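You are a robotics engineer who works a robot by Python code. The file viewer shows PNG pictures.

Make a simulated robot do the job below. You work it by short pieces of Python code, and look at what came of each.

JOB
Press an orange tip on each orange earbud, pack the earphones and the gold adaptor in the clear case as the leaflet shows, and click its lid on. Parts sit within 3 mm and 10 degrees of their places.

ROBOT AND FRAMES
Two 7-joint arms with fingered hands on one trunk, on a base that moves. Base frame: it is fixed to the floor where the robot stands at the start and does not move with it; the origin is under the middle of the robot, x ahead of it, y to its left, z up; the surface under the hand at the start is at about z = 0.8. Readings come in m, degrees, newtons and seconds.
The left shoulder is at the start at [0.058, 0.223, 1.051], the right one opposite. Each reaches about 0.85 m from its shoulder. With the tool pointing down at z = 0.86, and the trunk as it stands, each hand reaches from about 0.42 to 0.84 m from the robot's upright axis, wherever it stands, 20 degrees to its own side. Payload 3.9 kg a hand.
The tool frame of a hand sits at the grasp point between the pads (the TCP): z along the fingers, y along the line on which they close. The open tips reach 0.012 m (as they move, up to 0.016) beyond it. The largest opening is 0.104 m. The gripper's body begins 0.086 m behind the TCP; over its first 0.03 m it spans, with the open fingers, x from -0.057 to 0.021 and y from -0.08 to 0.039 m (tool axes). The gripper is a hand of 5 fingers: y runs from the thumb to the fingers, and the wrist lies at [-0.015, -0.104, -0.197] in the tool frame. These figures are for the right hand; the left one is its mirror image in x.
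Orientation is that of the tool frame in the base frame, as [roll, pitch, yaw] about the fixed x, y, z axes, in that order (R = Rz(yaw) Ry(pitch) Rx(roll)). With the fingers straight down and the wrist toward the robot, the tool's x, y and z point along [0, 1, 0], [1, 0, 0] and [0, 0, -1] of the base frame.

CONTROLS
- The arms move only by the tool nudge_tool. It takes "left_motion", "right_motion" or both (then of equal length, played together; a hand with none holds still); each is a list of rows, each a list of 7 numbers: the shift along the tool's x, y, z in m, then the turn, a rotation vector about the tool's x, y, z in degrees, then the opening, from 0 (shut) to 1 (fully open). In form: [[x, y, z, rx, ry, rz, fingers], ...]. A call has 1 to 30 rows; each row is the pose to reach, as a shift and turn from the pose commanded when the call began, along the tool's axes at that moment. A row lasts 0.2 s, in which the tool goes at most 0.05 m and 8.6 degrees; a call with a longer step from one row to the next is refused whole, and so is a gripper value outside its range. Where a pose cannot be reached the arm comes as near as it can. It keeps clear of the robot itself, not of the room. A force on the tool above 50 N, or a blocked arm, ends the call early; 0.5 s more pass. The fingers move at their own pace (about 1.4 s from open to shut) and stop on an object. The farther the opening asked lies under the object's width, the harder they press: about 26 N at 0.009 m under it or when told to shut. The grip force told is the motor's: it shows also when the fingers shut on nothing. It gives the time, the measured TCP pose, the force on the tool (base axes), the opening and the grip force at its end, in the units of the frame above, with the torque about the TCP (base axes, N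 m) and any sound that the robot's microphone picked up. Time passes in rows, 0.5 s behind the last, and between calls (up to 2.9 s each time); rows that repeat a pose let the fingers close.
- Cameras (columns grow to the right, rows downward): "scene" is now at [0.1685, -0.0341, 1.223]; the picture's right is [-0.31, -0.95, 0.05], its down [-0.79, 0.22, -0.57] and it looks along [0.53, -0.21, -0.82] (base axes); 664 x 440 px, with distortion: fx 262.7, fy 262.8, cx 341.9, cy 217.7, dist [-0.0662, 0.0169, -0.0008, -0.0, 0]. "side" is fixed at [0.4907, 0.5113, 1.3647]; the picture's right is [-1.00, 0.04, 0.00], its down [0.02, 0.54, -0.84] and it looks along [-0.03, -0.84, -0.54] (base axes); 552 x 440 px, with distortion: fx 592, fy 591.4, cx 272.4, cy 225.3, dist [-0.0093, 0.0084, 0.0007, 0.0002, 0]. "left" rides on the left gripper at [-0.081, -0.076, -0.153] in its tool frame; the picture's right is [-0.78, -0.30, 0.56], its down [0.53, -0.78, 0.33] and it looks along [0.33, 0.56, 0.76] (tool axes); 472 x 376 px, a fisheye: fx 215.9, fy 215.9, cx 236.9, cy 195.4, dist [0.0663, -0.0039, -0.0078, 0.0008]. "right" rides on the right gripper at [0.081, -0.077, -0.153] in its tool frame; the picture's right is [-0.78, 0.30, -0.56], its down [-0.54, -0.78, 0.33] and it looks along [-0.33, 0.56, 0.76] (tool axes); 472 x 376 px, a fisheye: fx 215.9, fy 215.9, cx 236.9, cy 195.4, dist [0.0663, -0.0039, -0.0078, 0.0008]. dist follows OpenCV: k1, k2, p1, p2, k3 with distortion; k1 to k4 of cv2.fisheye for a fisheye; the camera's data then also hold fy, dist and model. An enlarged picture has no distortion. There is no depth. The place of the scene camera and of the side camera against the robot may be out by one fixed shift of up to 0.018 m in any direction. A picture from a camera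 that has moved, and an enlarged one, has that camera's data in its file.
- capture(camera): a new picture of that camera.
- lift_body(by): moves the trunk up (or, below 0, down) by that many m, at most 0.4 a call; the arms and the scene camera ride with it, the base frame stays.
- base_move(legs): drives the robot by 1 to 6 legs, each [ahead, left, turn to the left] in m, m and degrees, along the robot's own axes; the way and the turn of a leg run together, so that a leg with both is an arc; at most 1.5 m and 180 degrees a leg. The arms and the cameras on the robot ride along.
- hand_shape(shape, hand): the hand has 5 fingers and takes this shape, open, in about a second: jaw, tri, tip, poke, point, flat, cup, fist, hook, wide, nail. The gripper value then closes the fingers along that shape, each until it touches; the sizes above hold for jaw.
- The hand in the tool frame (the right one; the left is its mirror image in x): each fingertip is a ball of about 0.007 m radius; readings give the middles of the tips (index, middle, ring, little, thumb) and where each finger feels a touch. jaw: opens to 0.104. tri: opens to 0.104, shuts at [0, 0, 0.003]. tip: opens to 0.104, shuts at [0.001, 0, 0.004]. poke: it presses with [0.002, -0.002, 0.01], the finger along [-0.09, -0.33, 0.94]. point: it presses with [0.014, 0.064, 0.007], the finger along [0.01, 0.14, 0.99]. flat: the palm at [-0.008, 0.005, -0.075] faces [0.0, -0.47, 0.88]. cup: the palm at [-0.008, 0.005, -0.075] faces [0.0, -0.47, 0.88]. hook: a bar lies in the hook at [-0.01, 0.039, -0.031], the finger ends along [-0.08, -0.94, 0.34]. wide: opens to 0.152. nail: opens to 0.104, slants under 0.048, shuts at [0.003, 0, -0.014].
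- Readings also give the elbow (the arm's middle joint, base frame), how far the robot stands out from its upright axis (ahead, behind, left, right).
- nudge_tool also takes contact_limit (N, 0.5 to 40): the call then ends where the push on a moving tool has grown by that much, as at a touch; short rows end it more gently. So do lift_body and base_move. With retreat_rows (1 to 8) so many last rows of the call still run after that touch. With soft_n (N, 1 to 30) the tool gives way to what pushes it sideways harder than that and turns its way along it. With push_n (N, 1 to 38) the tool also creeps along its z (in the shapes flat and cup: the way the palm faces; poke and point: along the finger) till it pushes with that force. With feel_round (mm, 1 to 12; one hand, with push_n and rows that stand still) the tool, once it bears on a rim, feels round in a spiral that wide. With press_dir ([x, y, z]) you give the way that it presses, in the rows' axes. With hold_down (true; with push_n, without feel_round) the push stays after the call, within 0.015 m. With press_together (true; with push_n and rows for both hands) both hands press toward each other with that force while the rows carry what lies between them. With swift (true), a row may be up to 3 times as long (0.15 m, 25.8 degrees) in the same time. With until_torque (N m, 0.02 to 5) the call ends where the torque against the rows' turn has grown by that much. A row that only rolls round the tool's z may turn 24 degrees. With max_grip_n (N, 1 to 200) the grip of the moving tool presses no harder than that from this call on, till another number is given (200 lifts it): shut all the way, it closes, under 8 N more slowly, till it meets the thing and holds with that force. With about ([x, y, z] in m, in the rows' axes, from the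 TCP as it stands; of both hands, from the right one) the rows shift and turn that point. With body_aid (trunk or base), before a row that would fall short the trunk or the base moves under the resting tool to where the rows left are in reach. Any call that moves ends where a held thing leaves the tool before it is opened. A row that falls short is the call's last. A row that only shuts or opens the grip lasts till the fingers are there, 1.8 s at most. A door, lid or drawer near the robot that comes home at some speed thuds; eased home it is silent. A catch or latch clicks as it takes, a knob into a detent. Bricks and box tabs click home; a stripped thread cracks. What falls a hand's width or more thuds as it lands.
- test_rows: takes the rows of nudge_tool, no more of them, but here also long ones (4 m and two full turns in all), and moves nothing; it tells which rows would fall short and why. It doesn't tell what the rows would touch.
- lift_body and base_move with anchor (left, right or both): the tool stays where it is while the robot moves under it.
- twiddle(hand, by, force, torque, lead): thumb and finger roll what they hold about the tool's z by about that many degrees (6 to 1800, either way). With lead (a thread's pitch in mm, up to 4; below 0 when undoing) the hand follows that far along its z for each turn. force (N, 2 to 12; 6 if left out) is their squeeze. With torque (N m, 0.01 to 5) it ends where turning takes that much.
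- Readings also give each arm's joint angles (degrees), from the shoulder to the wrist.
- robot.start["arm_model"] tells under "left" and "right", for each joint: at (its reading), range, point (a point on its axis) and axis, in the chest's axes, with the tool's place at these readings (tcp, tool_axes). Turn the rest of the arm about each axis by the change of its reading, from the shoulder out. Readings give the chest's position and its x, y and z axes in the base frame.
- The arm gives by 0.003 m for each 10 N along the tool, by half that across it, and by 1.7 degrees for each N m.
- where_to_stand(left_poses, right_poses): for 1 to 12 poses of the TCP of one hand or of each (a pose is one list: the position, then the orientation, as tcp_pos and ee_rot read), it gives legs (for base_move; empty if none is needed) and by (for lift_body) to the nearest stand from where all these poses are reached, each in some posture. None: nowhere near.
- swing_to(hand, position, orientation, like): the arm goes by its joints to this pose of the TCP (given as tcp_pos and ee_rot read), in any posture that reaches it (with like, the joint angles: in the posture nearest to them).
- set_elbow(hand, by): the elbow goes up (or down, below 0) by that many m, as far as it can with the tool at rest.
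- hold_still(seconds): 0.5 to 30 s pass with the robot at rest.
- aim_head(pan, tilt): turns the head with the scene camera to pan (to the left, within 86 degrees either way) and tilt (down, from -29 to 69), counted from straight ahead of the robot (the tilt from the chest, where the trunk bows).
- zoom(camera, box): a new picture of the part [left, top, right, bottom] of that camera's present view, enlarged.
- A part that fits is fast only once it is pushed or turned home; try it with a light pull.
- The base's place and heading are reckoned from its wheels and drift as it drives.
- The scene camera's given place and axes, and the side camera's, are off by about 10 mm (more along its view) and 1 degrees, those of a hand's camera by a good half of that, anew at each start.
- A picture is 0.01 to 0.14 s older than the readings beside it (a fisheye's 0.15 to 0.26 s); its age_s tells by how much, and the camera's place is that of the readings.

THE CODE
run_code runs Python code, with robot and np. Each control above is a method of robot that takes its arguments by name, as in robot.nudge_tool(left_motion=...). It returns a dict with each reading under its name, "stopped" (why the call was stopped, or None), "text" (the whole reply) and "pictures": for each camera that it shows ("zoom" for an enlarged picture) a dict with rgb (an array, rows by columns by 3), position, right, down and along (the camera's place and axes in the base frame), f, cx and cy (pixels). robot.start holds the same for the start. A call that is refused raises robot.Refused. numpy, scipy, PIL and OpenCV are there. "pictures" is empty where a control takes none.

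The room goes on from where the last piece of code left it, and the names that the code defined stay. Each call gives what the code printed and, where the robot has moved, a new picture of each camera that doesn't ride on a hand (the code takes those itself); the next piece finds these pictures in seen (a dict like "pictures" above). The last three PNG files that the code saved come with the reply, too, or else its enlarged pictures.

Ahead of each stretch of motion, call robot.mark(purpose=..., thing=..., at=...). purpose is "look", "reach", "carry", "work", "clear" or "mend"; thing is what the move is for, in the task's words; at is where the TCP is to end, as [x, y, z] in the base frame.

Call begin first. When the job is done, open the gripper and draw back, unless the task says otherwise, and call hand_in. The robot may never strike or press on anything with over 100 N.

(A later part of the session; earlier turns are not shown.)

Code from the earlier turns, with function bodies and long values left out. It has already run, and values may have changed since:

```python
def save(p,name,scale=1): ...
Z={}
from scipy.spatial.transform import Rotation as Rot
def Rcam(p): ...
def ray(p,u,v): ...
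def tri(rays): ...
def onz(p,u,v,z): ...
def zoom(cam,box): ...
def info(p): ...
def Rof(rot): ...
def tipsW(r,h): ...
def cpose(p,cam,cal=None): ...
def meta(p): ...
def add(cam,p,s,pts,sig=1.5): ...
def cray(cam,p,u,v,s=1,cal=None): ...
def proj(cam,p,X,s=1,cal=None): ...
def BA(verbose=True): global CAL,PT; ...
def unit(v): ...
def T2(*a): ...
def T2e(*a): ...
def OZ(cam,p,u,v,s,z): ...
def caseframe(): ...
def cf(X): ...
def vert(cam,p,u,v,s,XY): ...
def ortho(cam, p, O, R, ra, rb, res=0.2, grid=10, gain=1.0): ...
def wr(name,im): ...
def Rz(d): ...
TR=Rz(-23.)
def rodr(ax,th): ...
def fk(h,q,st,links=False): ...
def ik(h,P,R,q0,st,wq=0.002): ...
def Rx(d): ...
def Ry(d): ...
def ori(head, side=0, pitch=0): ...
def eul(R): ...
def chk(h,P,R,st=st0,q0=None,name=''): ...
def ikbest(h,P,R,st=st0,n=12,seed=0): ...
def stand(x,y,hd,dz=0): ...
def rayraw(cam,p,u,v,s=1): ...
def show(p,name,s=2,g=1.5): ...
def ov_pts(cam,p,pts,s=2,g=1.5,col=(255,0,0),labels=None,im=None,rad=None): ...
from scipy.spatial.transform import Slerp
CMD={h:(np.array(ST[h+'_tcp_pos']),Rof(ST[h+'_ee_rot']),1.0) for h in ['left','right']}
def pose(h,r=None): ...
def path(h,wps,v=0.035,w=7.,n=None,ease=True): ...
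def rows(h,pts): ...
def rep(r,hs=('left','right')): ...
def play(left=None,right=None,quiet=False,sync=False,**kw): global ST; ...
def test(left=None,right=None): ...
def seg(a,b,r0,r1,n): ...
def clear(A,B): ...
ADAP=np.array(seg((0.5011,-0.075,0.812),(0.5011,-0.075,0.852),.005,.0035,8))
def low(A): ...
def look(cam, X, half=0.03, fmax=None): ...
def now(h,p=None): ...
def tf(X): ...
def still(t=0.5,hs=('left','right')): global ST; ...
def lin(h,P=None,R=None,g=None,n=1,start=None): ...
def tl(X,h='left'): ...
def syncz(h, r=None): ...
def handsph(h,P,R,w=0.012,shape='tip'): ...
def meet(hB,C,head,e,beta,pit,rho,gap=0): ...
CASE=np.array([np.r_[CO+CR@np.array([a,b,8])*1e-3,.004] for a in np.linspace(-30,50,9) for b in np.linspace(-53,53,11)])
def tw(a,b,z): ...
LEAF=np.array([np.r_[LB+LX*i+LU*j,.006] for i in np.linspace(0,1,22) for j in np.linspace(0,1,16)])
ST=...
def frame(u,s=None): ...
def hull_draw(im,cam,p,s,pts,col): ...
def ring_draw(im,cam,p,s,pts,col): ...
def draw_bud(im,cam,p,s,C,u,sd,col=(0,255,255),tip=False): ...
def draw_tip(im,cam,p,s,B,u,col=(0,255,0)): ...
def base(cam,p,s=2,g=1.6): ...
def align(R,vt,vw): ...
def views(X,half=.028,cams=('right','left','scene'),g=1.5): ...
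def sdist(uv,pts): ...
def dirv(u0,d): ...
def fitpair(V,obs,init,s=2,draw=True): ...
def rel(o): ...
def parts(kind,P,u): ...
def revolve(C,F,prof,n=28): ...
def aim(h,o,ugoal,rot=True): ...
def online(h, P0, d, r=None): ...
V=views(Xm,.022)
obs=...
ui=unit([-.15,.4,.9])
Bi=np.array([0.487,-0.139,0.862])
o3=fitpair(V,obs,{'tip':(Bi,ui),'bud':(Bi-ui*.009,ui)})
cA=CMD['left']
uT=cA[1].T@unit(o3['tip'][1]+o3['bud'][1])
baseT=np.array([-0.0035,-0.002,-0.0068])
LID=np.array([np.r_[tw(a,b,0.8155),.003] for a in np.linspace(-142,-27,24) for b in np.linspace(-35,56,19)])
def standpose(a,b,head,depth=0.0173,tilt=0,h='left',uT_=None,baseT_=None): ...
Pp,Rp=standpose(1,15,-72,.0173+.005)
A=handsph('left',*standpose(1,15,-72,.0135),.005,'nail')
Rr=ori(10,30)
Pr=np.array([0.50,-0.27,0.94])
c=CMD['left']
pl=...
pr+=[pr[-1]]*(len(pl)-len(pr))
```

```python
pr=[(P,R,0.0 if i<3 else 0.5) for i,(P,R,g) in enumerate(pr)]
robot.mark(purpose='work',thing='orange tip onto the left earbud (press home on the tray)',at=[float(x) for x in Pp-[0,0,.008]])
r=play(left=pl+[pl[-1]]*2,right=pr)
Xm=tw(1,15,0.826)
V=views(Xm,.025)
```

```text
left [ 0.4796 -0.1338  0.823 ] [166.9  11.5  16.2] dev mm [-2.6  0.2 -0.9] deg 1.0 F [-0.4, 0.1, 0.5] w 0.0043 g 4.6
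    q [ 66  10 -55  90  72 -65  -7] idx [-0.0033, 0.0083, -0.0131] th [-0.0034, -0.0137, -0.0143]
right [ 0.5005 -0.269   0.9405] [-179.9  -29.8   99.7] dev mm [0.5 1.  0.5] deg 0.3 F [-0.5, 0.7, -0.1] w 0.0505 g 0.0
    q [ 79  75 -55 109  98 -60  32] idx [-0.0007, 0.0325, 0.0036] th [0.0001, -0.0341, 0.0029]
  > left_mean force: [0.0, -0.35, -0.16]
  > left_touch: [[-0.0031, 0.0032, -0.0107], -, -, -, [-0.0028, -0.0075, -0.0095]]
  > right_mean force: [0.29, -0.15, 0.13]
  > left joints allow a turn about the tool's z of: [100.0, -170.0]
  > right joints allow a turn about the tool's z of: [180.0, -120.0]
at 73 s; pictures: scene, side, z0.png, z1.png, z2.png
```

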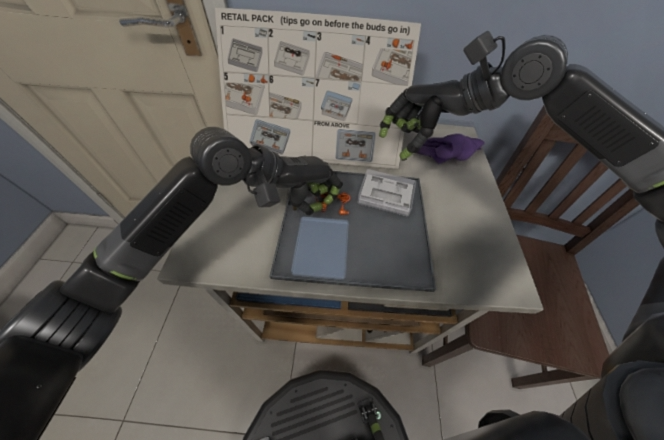

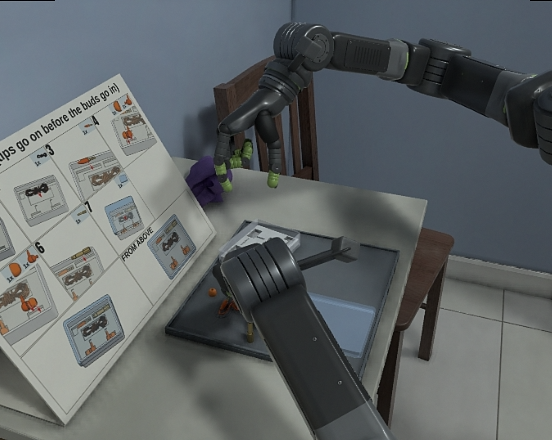

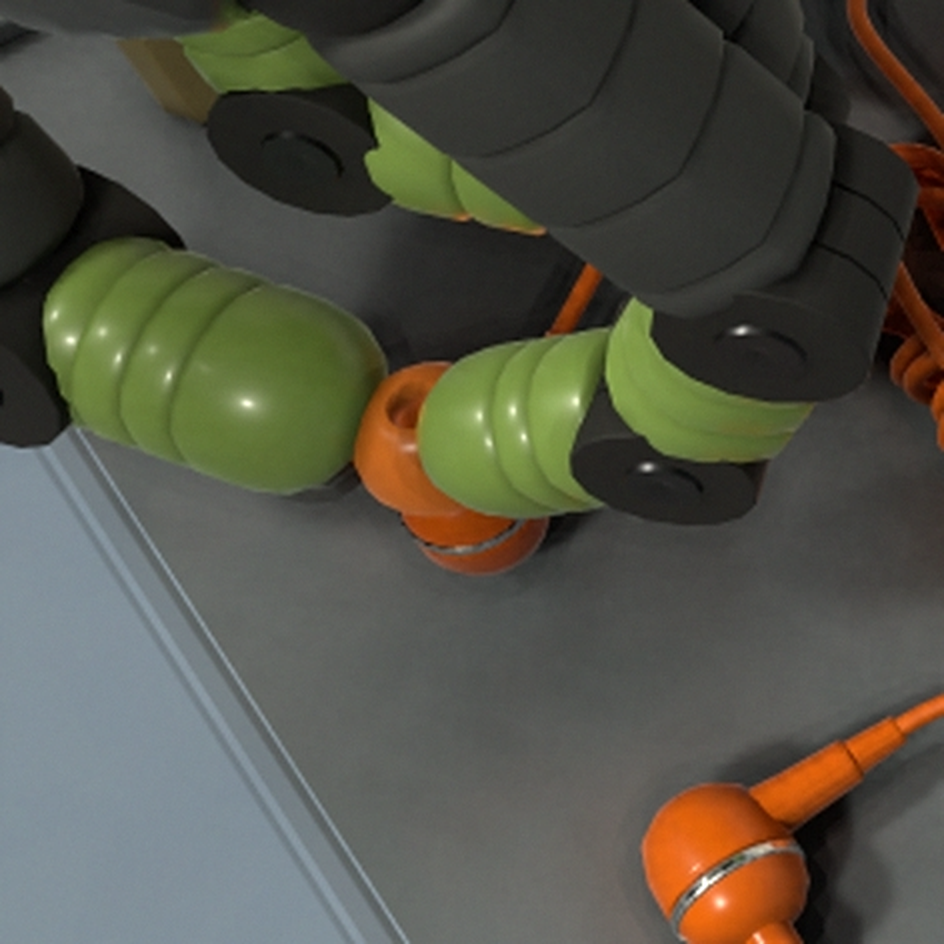

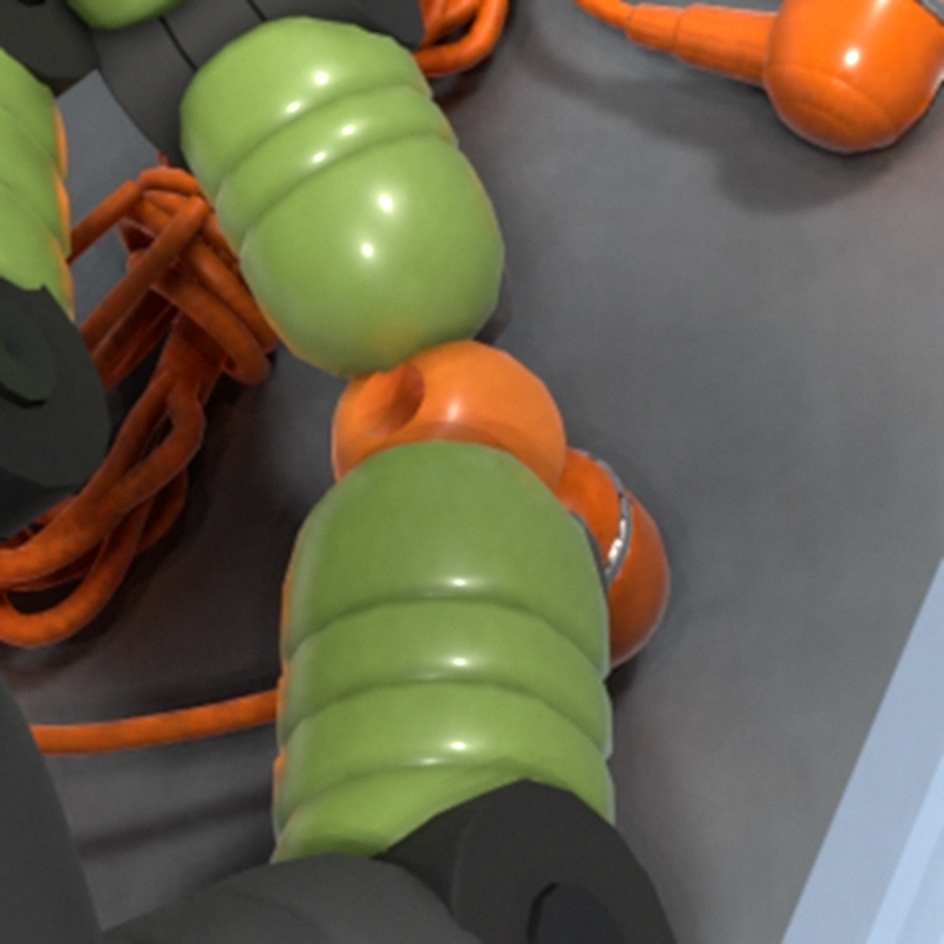

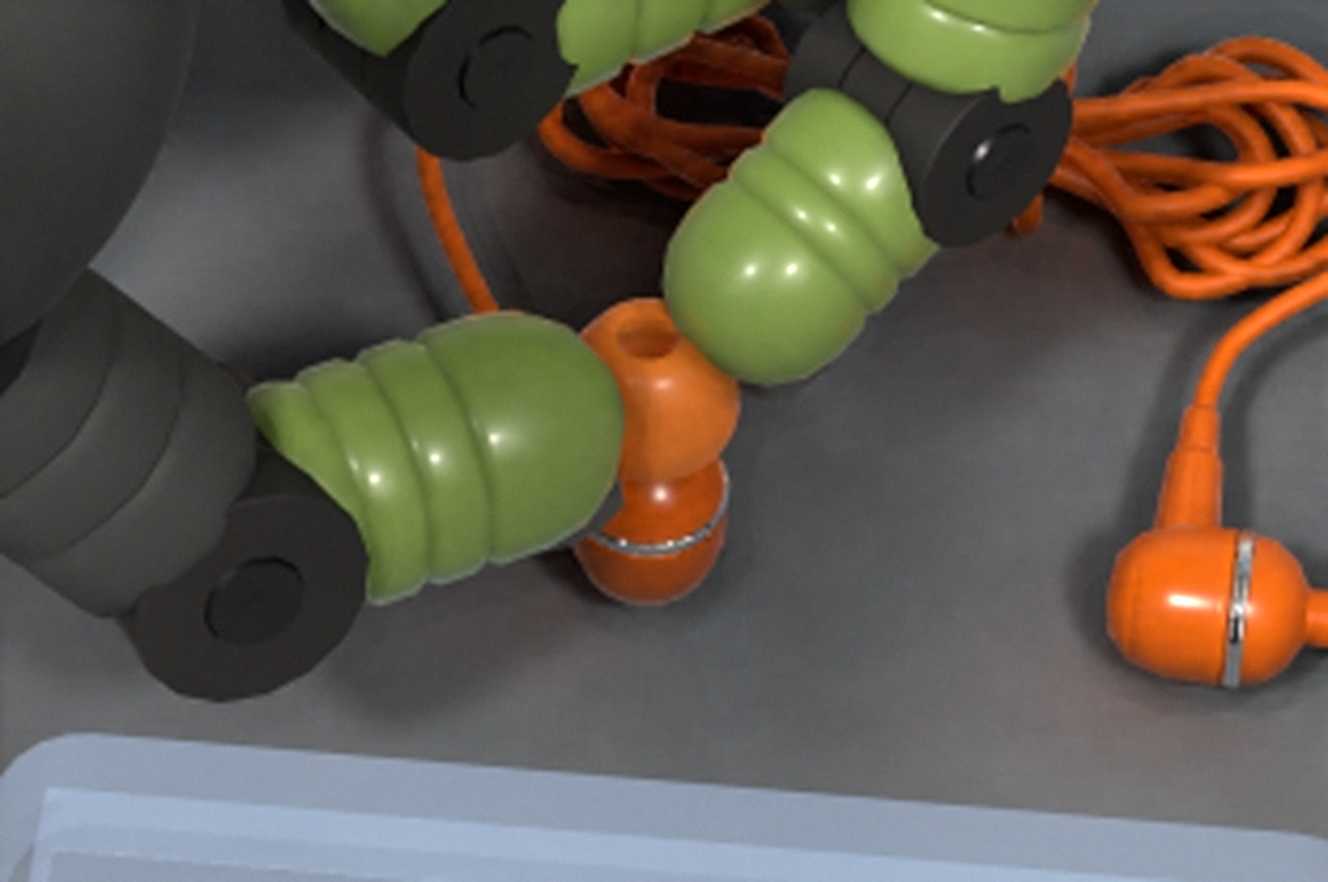

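```python
obs={('tip','right'):{'hole':(407,403),'sil':[(356,450),(366,408),(395,372),(435,362),(370,490),(400,512),(435,516)]},
('tip','left'):{'hole':(388,398),'sil':[(333,430),(342,394),(465,340),(510,355),(548,392),(566,440),(560,480),(337,478)]},
('tip','scene'):{'hole':(648,342),'sil':[(584,332),(610,307),(648,298),(738,400),(732,435),(712,464),(680,480),(640,482)]},
('bud','right'):{'body':[(425,553),(450,571),(485,574),(520,562),(545,535)],'ring':[(430,546),(460,551),(495,542),(517,524)]},
('bud','left'):{'body':[(580,450),(642,508),(663,545),(670,585),(660,625),(630,656)],'ring':[(615,480),(626,520),(616,565)]},
('bud','scene'):{'body':[(585,570),(610,595),(650,604),(690,593),(718,560),(727,530)],'ring':[(605,540),(645,550),(690,540),(718,515),(725,485)]}}
o3=fitpair(V,obs,{'tip':(tw(1,15,.83),np.array([0,0,1.])),'bud':(tw(1,15,.82),np.array([0,0,1.]))},draw=False);rel(o3)
```

```text
rms 0.99 offsets [[0.5, 0.4], [0.1, 1.5], [0.3, -0.7]]
tip base in bud frame (u,s,n) mm [10.28 -0.02 -0.31] tilt deg [0.6 3.4] bud (array([ 0.4776, -0.1295,  0.8195]), array([-0.008 , -0.0152,  0.9999])) tip (array([ 0.4775, -0.1299,  0.8298]), array([0.0032, 0.0433, 0.9991]))
at 73 s; pictures: none, as the robot has not moved
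```

```python
c=CMD['left'];z0=pose('left')[0][2]
p=lin('left',c[0]-[0,0,.003],n=1);p+=lin('left',c[0]-[0,0,.014],n=12,start=p[-1])
r=play(left=p,contact_limit=7)
if r['stopped']: CMD['left']=(c[0]+[0,0,pose('left')[0][2]-z0],c[1],0.)
print('down',(pose('left')[0][2]-z0)*1e3)
Xm=tw(1,15,0.821);V=views(Xm,.022)
```

```text
left [ 0.4797 -0.135   0.8147] [166.9  11.5  16.2] dev mm [0. 0. 0.] deg 0.0 F [0.8, -0.9, 1.9] w 0.0048 g 9.8
    q [ 65  10 -56  90  71 -65  -8] idx [-0.0037, 0.0079, -0.0137] th [-0.003, -0.012, -0.0154]
  > left_touch: [[-0.0029, 0.0034, -0.0101], -, -, -, [-0.0031, -0.007, -0.0104]]
  > left joints allow a turn about the tool's z of: [100.0, -170.0]
  > heard: snap
  > stopped in row 13 (left hand): the force on the tool changed by as much as was asked; the commanded pose now lies on the row's line, as far along as the tool got
STOPPED stopped in row 13 (left hand): the force on the tool changed by as much as was asked; the commanded pose now lies on the row's line, as far along as the tool got
down -8.299999999999974
at 76 s; pictures: scene, side, z0.png, z1.png, z2.png
```

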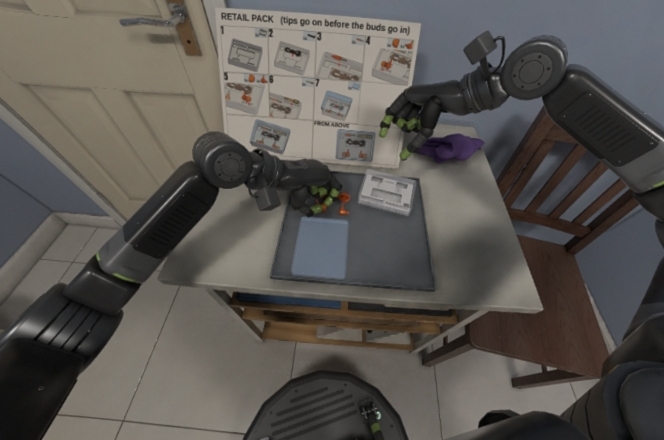

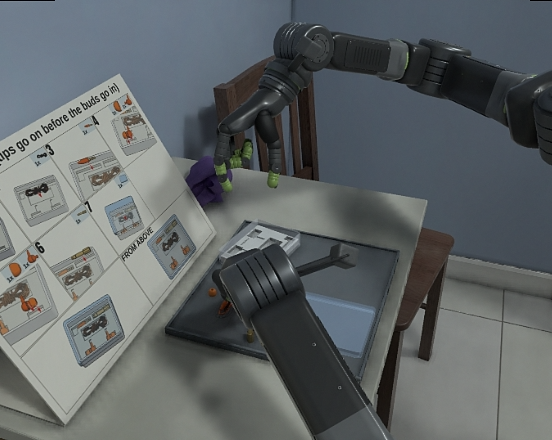

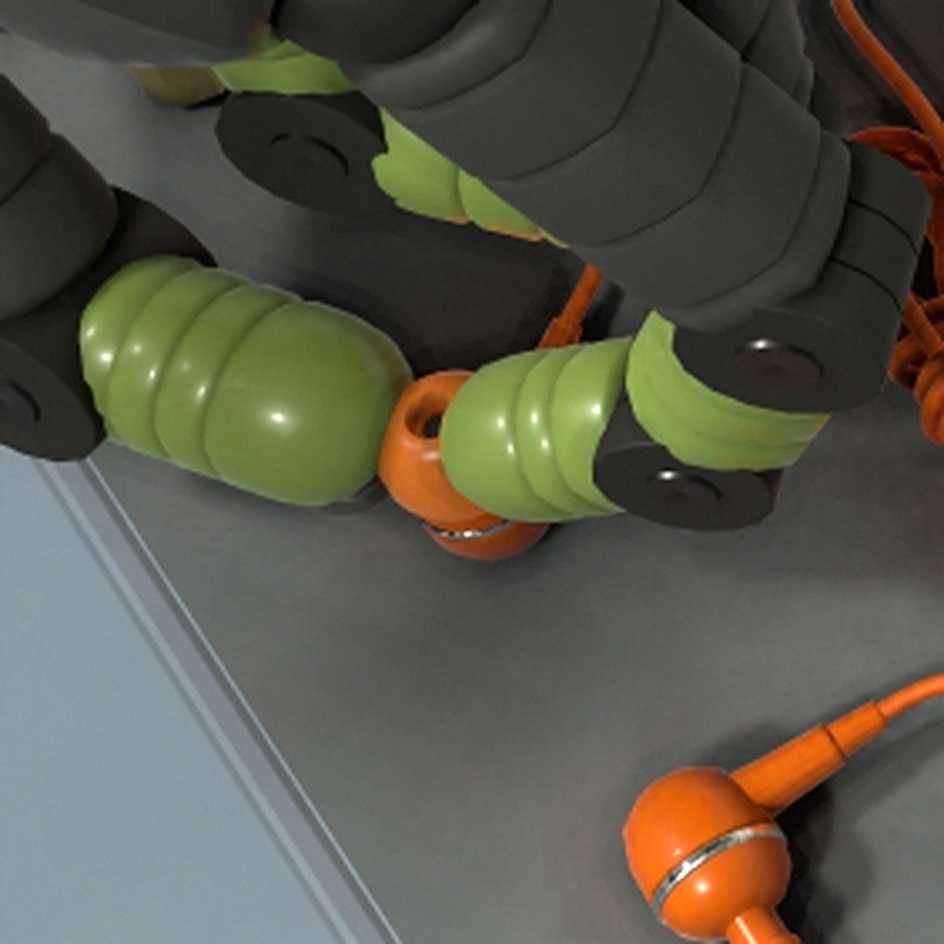

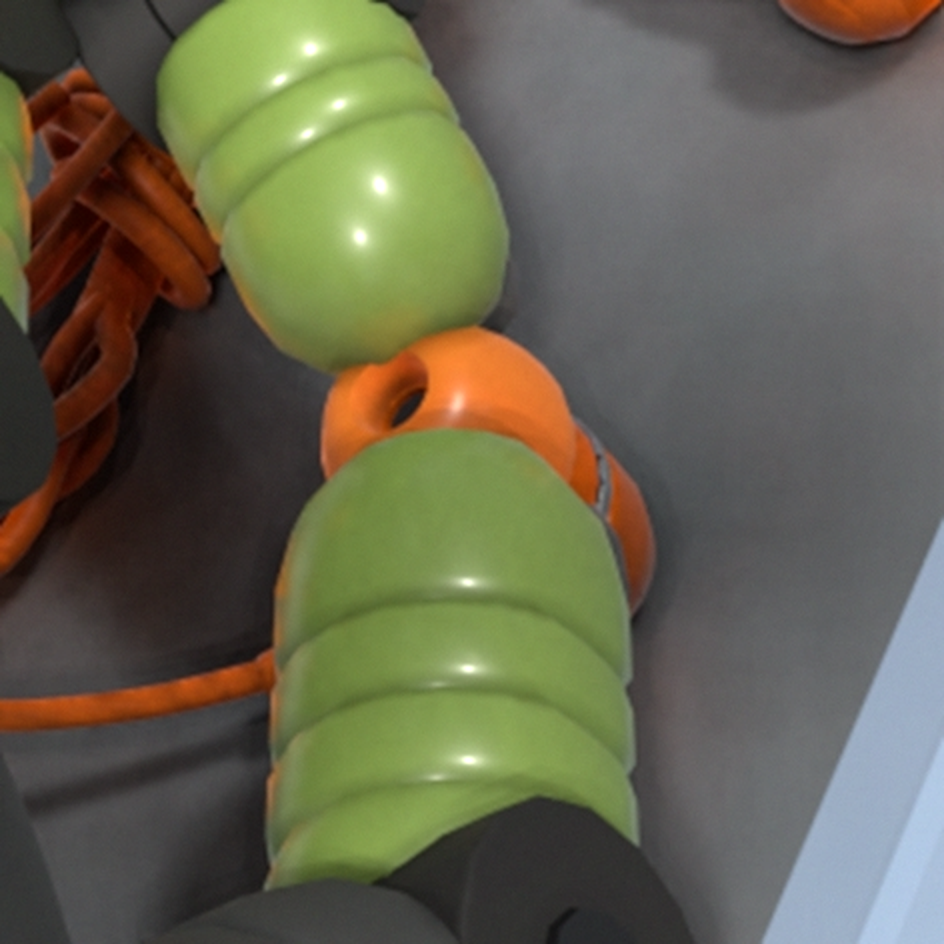

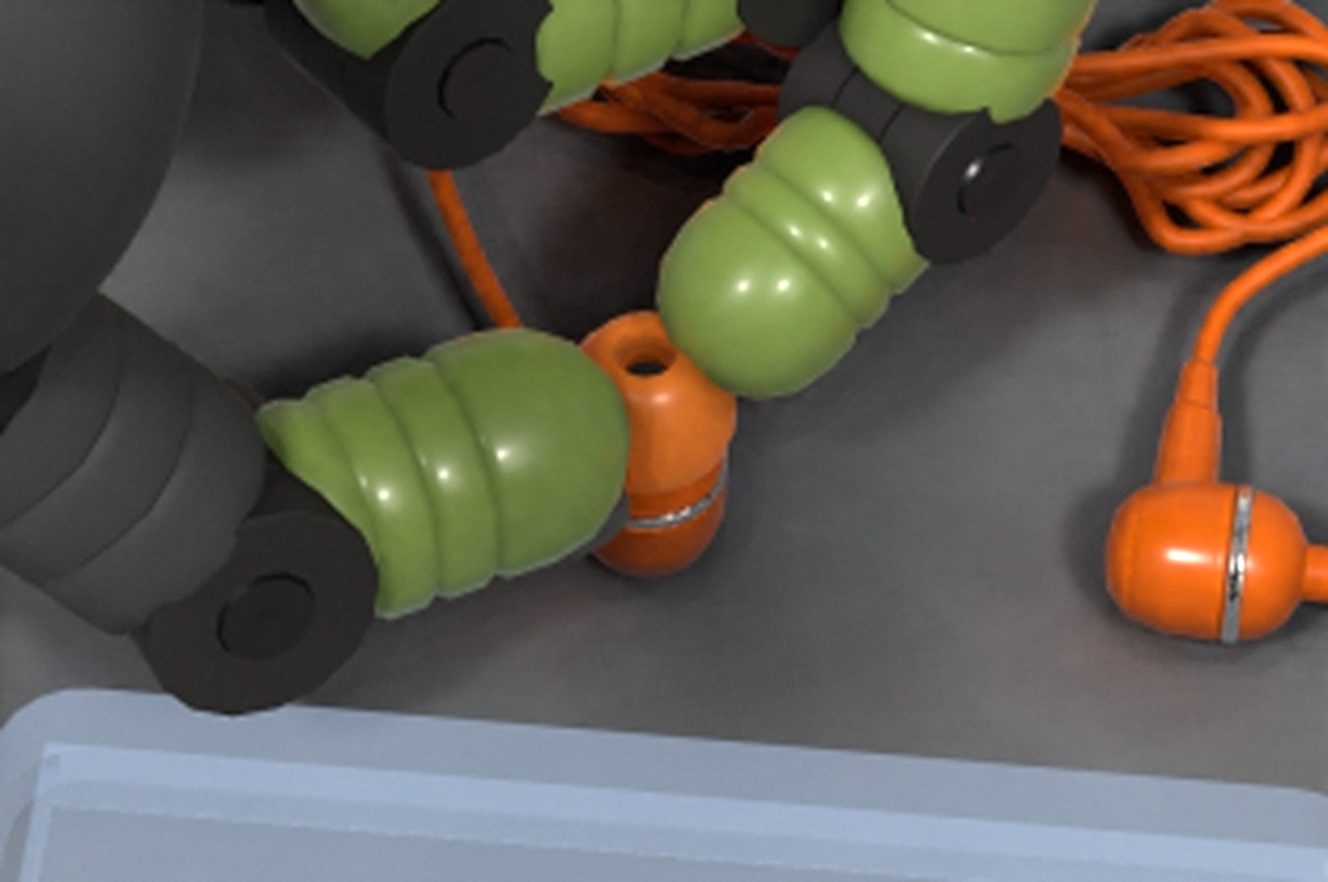

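```python
c=CMD['left'];Pm=pose('left')[0]
dR=Rot.from_rotvec(np.radians(11)*unit(np.cross([0,0,1.],TR@unit([-.45,1,0])))).as_matrix()
piv=Pm+[0,0,0]+c[1]@baseT-[0,0,.007]
P1=c[0]+[0,0,.004];P2=P1+(piv+dR@(Pm-piv)-Pm)+[0,0,-.0005]
A=handsph('left',P2+(Pm-c[0]),dR@c[1],.022,'nail');print(clear(A,ADAP),clear(A,LID),low(A))
p=lin('left',P1,n=2);p+=lin('left',P2,dR@c[1],n=3,start=p[-1])
r=play(left=p+[p[-1]])
V=views(Xm,.022,cams=('scene',))
robot.mark(purpose='clear',thing='orange earbud (left one)',at=[float(x) for x in P2+[0,0,.05]])
p=lin('left',g=0.22,n=2);p+=lin('left',P2+[0,0,.022],n=3,start=p[-1])
r=play(left=p+[p[-1]]*2)
show(look('scene',tw(15,10,.815),.05),'z1.png',2,1.5);show(look('right',tw(15,10,.815),.05),'z2.png',2,1.5)
```

```text
(np.float64(11.3), 25, 7) (np.float64(-4.6), 18, 454) 4.9
left [ 0.4807 -0.1336  0.8198] [156.   13.9  13.8] dev mm [-1.5  0.3  0.2] deg 0.9 F [0.6, -1.4, 2.0] w 0.0042 g 10.2
    q [ 59  12 -51  91  76 -57 -15] idx [-0.003, 0.008, -0.0137] th [-0.003, -0.012, -0.0154]
  > left_touch: [[-0.0022, 0.0035, -0.0102], -, -, -, [-0.0029, -0.0071, -0.0082]]
  > left joints allow a turn about the tool's z of: [140.0, -180.0]
left [ 0.4816 -0.1341  0.8393] [156.1  13.9  13.7] dev mm [-0.6 -0.2 -2.3] deg 0.9 F [3.0, -0.7, 0.1] w 0.0286 g 0.1
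    q [ 61  12 -50  92  76 -59 -13] idx [-0.0024, 0.0192, -0.0144] th [-0.0042, -0.0216, -0.0177]
  > left_mean force: [4.03, -1.84, 0.72]
  > left_touch: [-, -, -, -, [-0.0081, -0.05, -0.0158]]
  > right_mean force: [0.13, 0.03, -0.24]
  > left joints allow a turn about the tool's z of: [140.0, -180.0]
at 80 s; pictures: scene, side, z0.png, z1.png, z2.png
```

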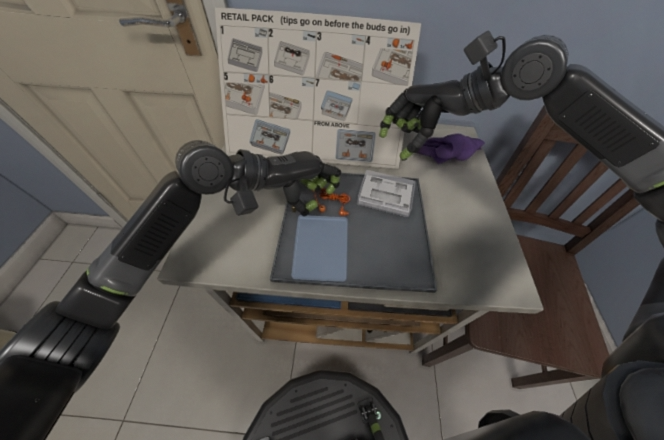

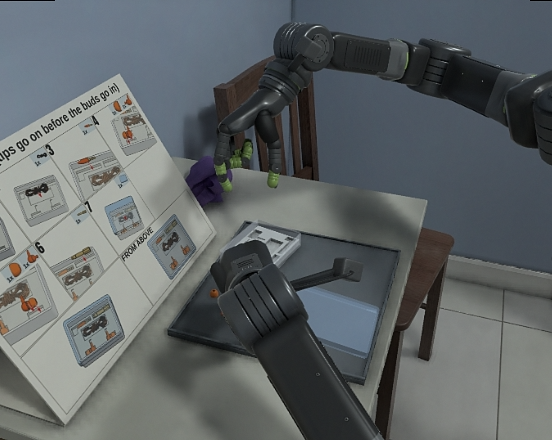

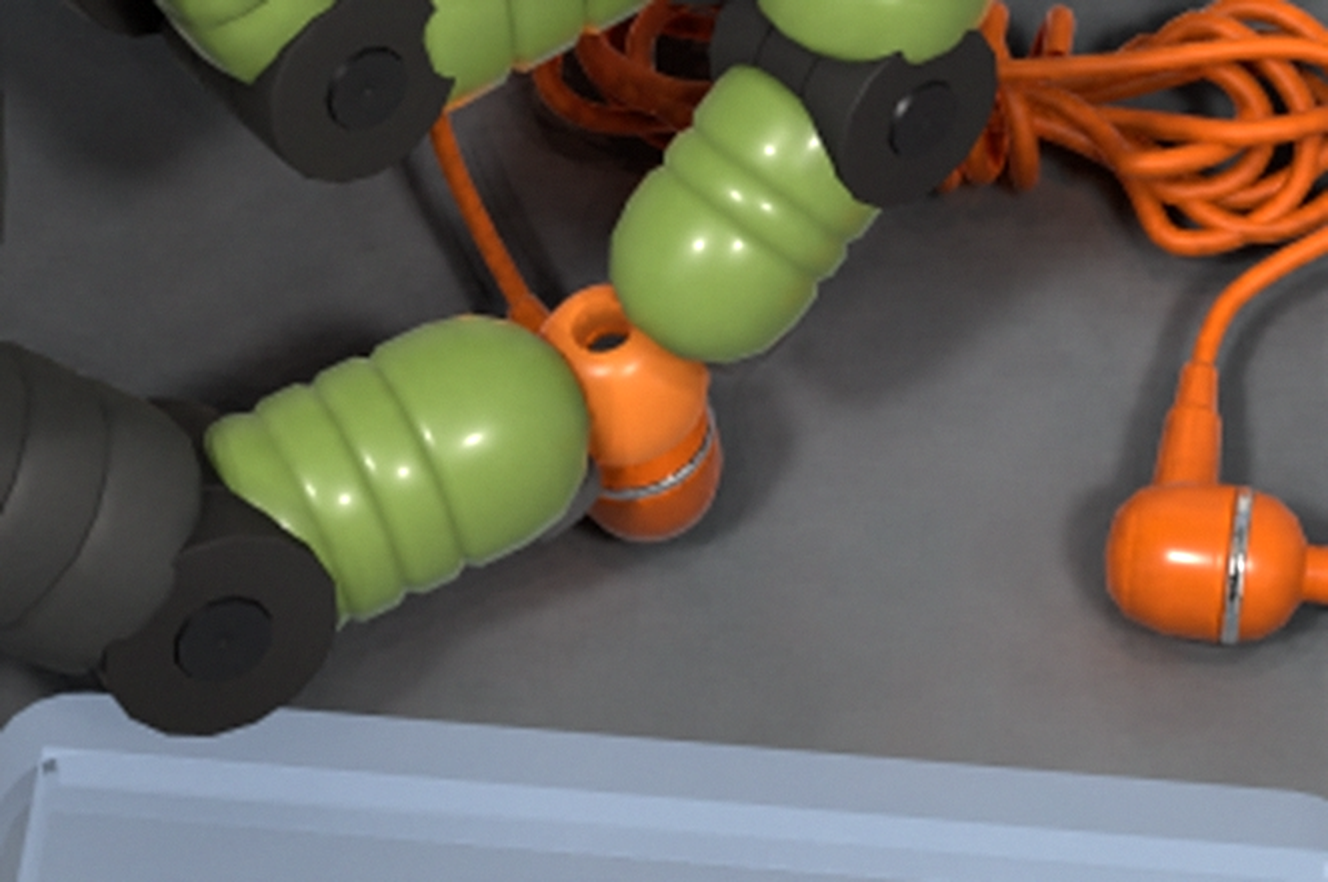

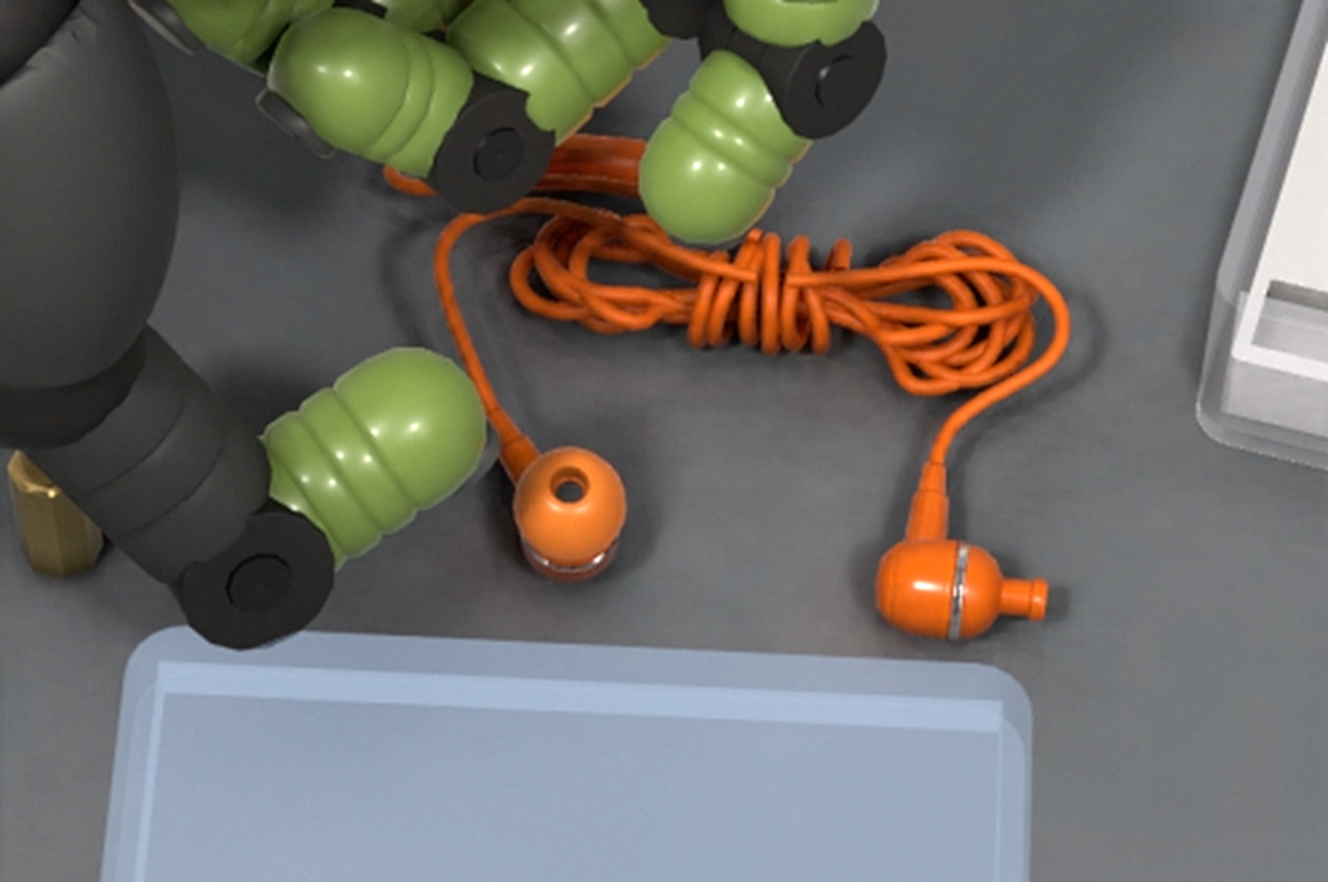

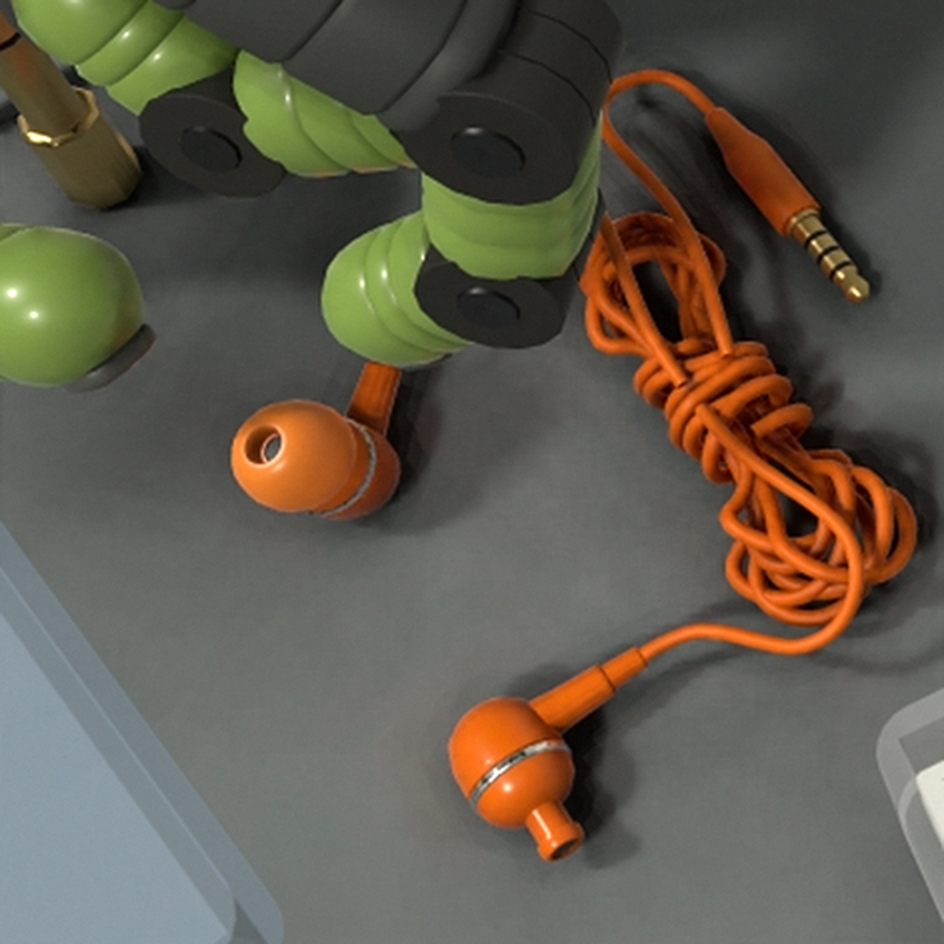

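```python
a=zoom('scene',[265,160,445,300]);b=zoom('side',[250,260,410,400])
show(a,'z0.png',1.8,1.5);show(b,'z1.png',1.8,1.5)
P,R=pose('left');print(tf(P+R@np.array([-0.0081,-0.05,-0.0158])))
print('tray near corners',tf(OZ('scene',Z[0],84,571,1.5,.8124)),tf(OZ('scene',Z[0],890,632,1.5,.8124)))
```

```text
[-34.2  49.7  21.6]
tray near corners [-153.4   89.    -1.6] [-144.9 -198.5   -1.6]
at 80 s; pictures: z0.png, z1.png
```

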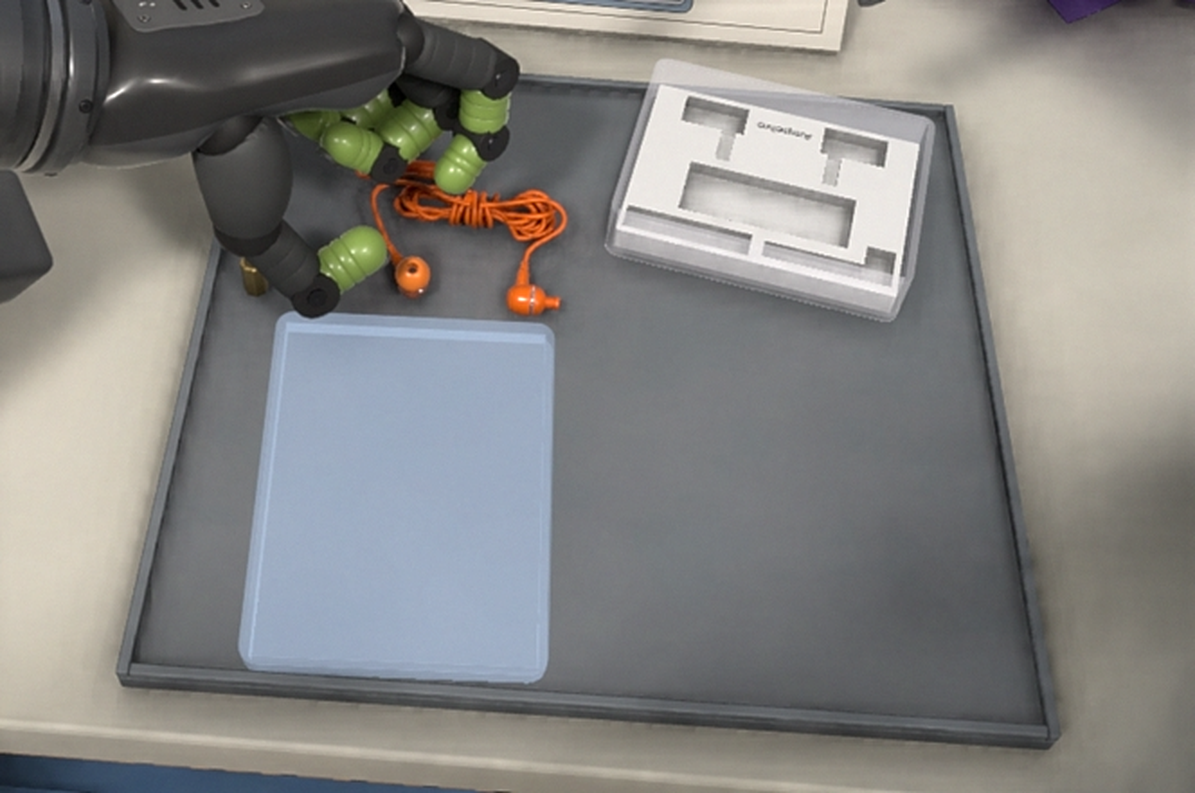

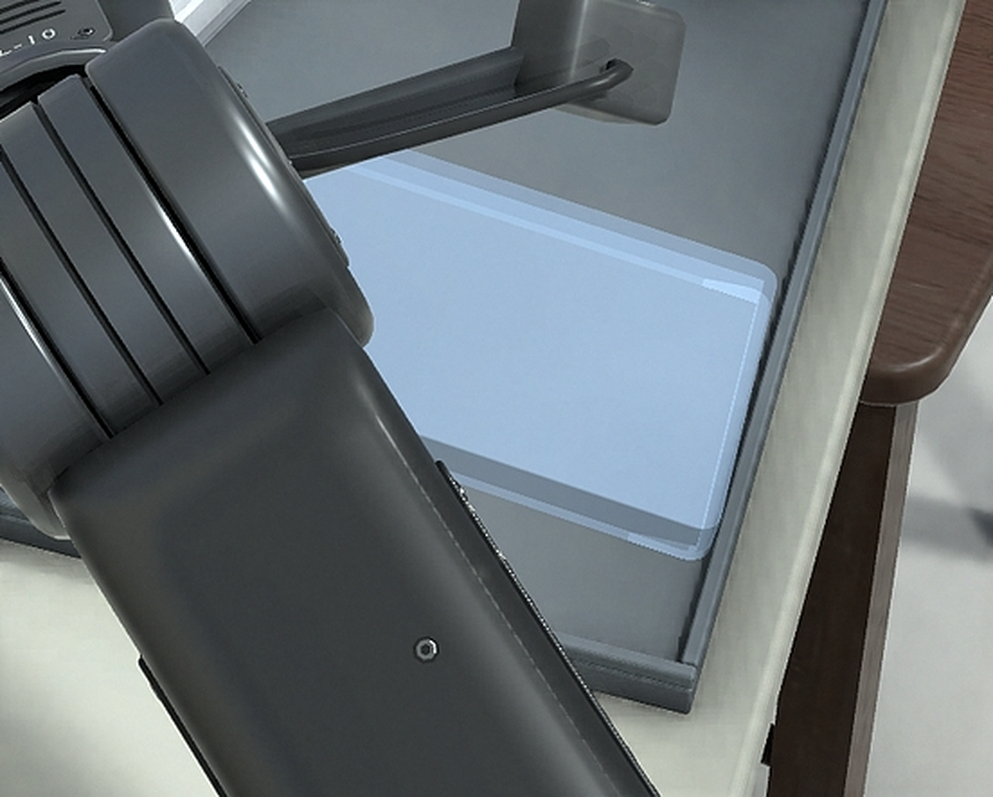

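```python
print('tray near corners now',tf(OZ('scene',a,119,675,1.8,.8124)),tf(OZ('scene',a,1059,737,1.8,.8124)),'far right',tf(OZ('scene',a,951,106,1.8,.8124)),tf(OZ('scene',Z[0],806,94,1.5,.8124)))
robot.mark(purpose='mend',thing='lid (lay its lifted edge down again)',at=[float(x) for x in CMD['left'][0]+[0,0,-.015]])
c=CMD['left'];ea=TR[:,0]
p=lin('left',c[0]+[0,0,-.012]+ea*.003,n=4);p+=lin('left',c[0]+[0,0,-.015]+ea*.008,n=3,start=p[-1])
r=play(left=p+[p[-1]])
a=zoom('scene',[265,160,445,300]);show(a,'z0.png',1.8,1.5)
```

```text
tray near corners now [-158.1   87.3   -1.6] [-146.7 -200.    -1.6] far right [ 122.2 -189.8   -1.6] [ 122.6 -191.8   -1.6]
left [ 0.4873 -0.136   0.8255] [156.   13.9  13.9] dev mm [-2.3  1.  -1.1] deg 0.8 F [-0.6, -0.3, 0.1] w 0.0241 g 0.1
    q [ 60  11 -51  90  77 -58 -16] idx [-0.0024, 0.0192, -0.0144] th [-0.0017, -0.0208, -0.0154]
  > left joints allow a turn about the tool's z of: [120.0, -190.0]
at 82 s; pictures: scene, side, z0.png
```

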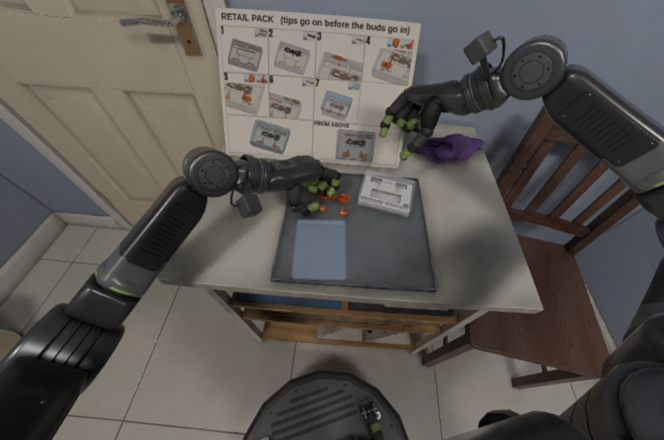

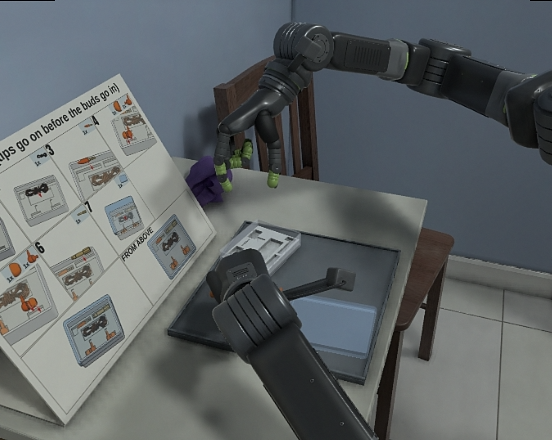

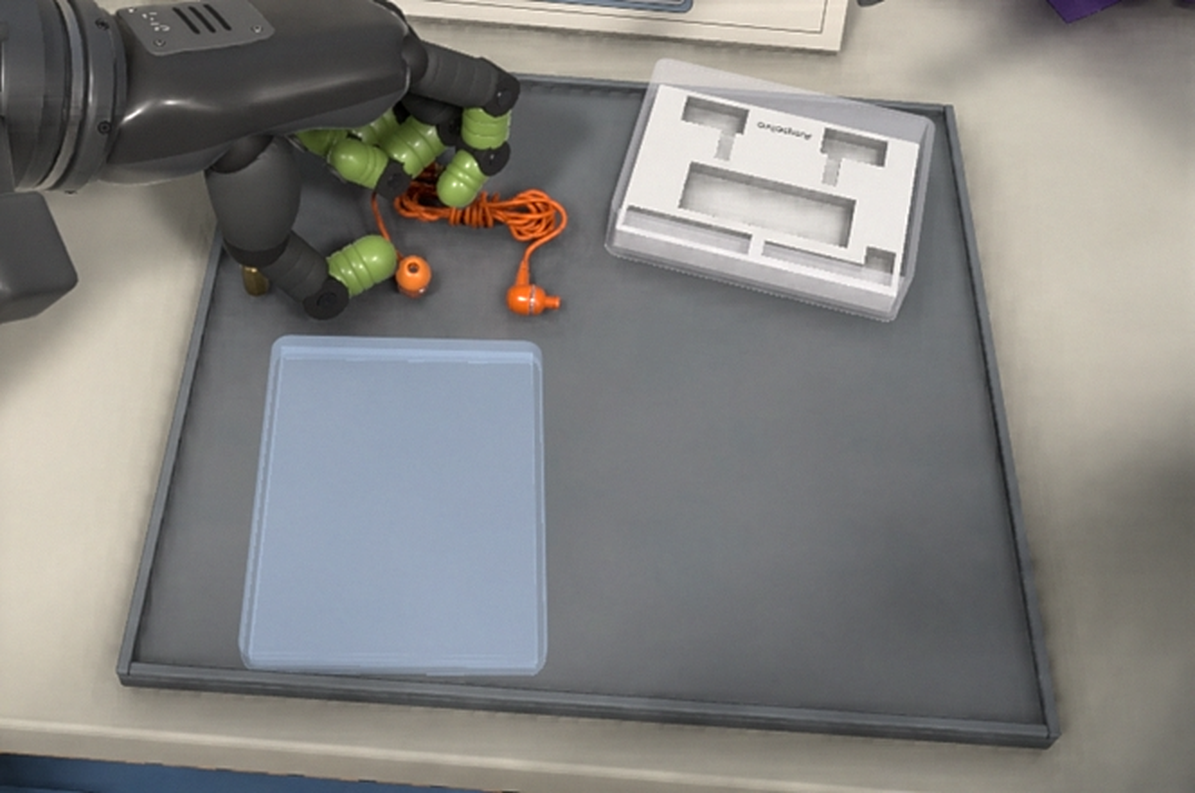

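```python
def mk_adap(X): return np.array(seg((X[0],X[1],0.812),(X[0],X[1],0.852),.005,.0035,8))
ADAP=mk_adap(tw(-4,75,0))
tipA=tw(86.5,7.5,0.8176)
for head,e,cb,cz in [(-23,50,-25,.862),(-10,50,-25,.862),(0,50,-25,.862),(-10,45,-30,.865),(-35,45,-30,.865),(-45,45,-30,.865),(0,45,-30,.868)]:
    C=tw(5,cb,cz);PB,RB,PA,RA,u=meet('left',C,head,e,10,7,75)
    A=handsph('right',PA,RA,.006,'nail');B=handsph('left',PB,RB,.006)
    print((head,e,cb,cz),'hands',clear(A,B)[0],'adap',clear(B,ADAP),'case',clear(A,CASE)[0],'low',low(A),low(B))
    chk('left',PB,RB,st=ST);chk('right',PA,RA,st=ST)
for hd in [50,60,70]:
    A=handsph('right',tipA*[1,1,0]+[0,0,.802],ori(hd),.022,'nail');print(hd,clear(A,CASE)[0],clear(A,LEAF)[0]);chk('right',tipA,ori(hd),st=ST)
```

```text
(-23, 50, -25, 0.862) hands 1.4 adap (np.float64(14.8), 67, 7) case 30.7 low 41.5 33.0
          left   [ 46   8 -45 105  45 -54  60] err 0.0mm 0.0deg margin 31 elbow [0.26 0.25 0.8 ]
          right  [ 30  67 -28 118 116 -28 -40] err 0.0mm 0.0deg margin 26 elbow [ 0.12 -0.52  0.93]
(-10, 50, -25, 0.862) hands 1.4 adap (np.float64(5.7), 50, 7) case 25.1 low 41.5 33.0
          left   [ 40   4 -46 112  22 -59  76] err 0.0mm 0.0deg margin 27 elbow [0.24 0.23 0.78]
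          right  [ 38  61 -30 107 128 -46 -54] err 0.0mm 0.0deg margin 36 elbow [ 0.15 -0.51  0.91]
(0, 50, -25, 0.862) hands 1.4 adap (np.float64(8.3), 50, 7) case 21.7 low 41.5 33.0
          left   [ 39   2 -50 115   5 -64  89] err 0.0mm 0.0deg margin 25 elbow [0.23 0.22 0.77]
          right  [ 43  55 -30  99 129 -61 -58] err 0.0mm 0.0deg margin 35 elbow [ 0.18 -0.49  0.9 ]
(-10, 45, -30, 0.865) hands 1.4 adap (np.float64(17.8), 50, 7) case 24.6 low 41.3 41.0
          left   [ 45   4 -49 112  20 -64  79] err 0.0mm 0.0deg margin 27 elbow [0.26 0.23 0.79]
          right  [ 30  57 -21 106 129 -50 -57] err 0.0mm 0.0deg margin 35 elbow [ 0.14 -0.49  0.88]
(-35, 45, -30, 0.865) hands 1.4 adap (np.float64(27.4), 58, 7) case 35.8 low 41.3 41.0
          left   [ 56  10 -50  97  63 -54  48] err 0.0mm 0.0deg margin 33 elbow [0.3  0.26 0.84]
          right  [ 54  80 -65 126  75   3   8] err 0.0mm 0.0deg margin 18 elbow [ 0.12 -0.54  1.  ]
(-45, 45, -30, 0.865) hands 1.4 adap (np.float64(33.4), 58, 7) case 40.9 low 41.3 41.0
          left   [ 63  10 -54  89  81 -53  32] err 0.0mm 0.0deg margin 33 elbow [0.33 0.27 0.86]
          right  [  7  57  -8 132  48 -24  20] err 0.0mm 0.0deg margin 12 elbow [ 0.07 -0.49  0.87]
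(0, 45, -30, 0.868) hands 1.4 adap (np.float64(21.1), 51, 7) case 24.0 low 44.3 44.0
          left   [ 45   2 -54 115   6 -71  91] err 0.0mm 0.0deg margin 25 elbow [0.26 0.22 0.79]
          right  [ 37  51 -21  98 129 -65 -59] err 0.0mm 0.0deg margin 35 elbow [ 0.17 -0.47  0.87]
50 16.6 12.1
          right  [ 80  50 -69  98  82 -60  -5] err 0.0mm 0.0deg margin 46 elbow [ 0.27 -0.46  0.98]
60 16.6 14.8
          right  [ 79  48 -67  94  89 -63 -20] err 0.0mm 0.0deg margin 50 elbow [ 0.28 -0.46  0.98]
70 17.4 17.6
          right  [ 79  46 -65  89  95 -67 -34] err 0.0mm 0.0deg margin 48 elbow [ 0.29 -0.45  0.97]
at 82 s; pictures: none, as the robot has not moved
```

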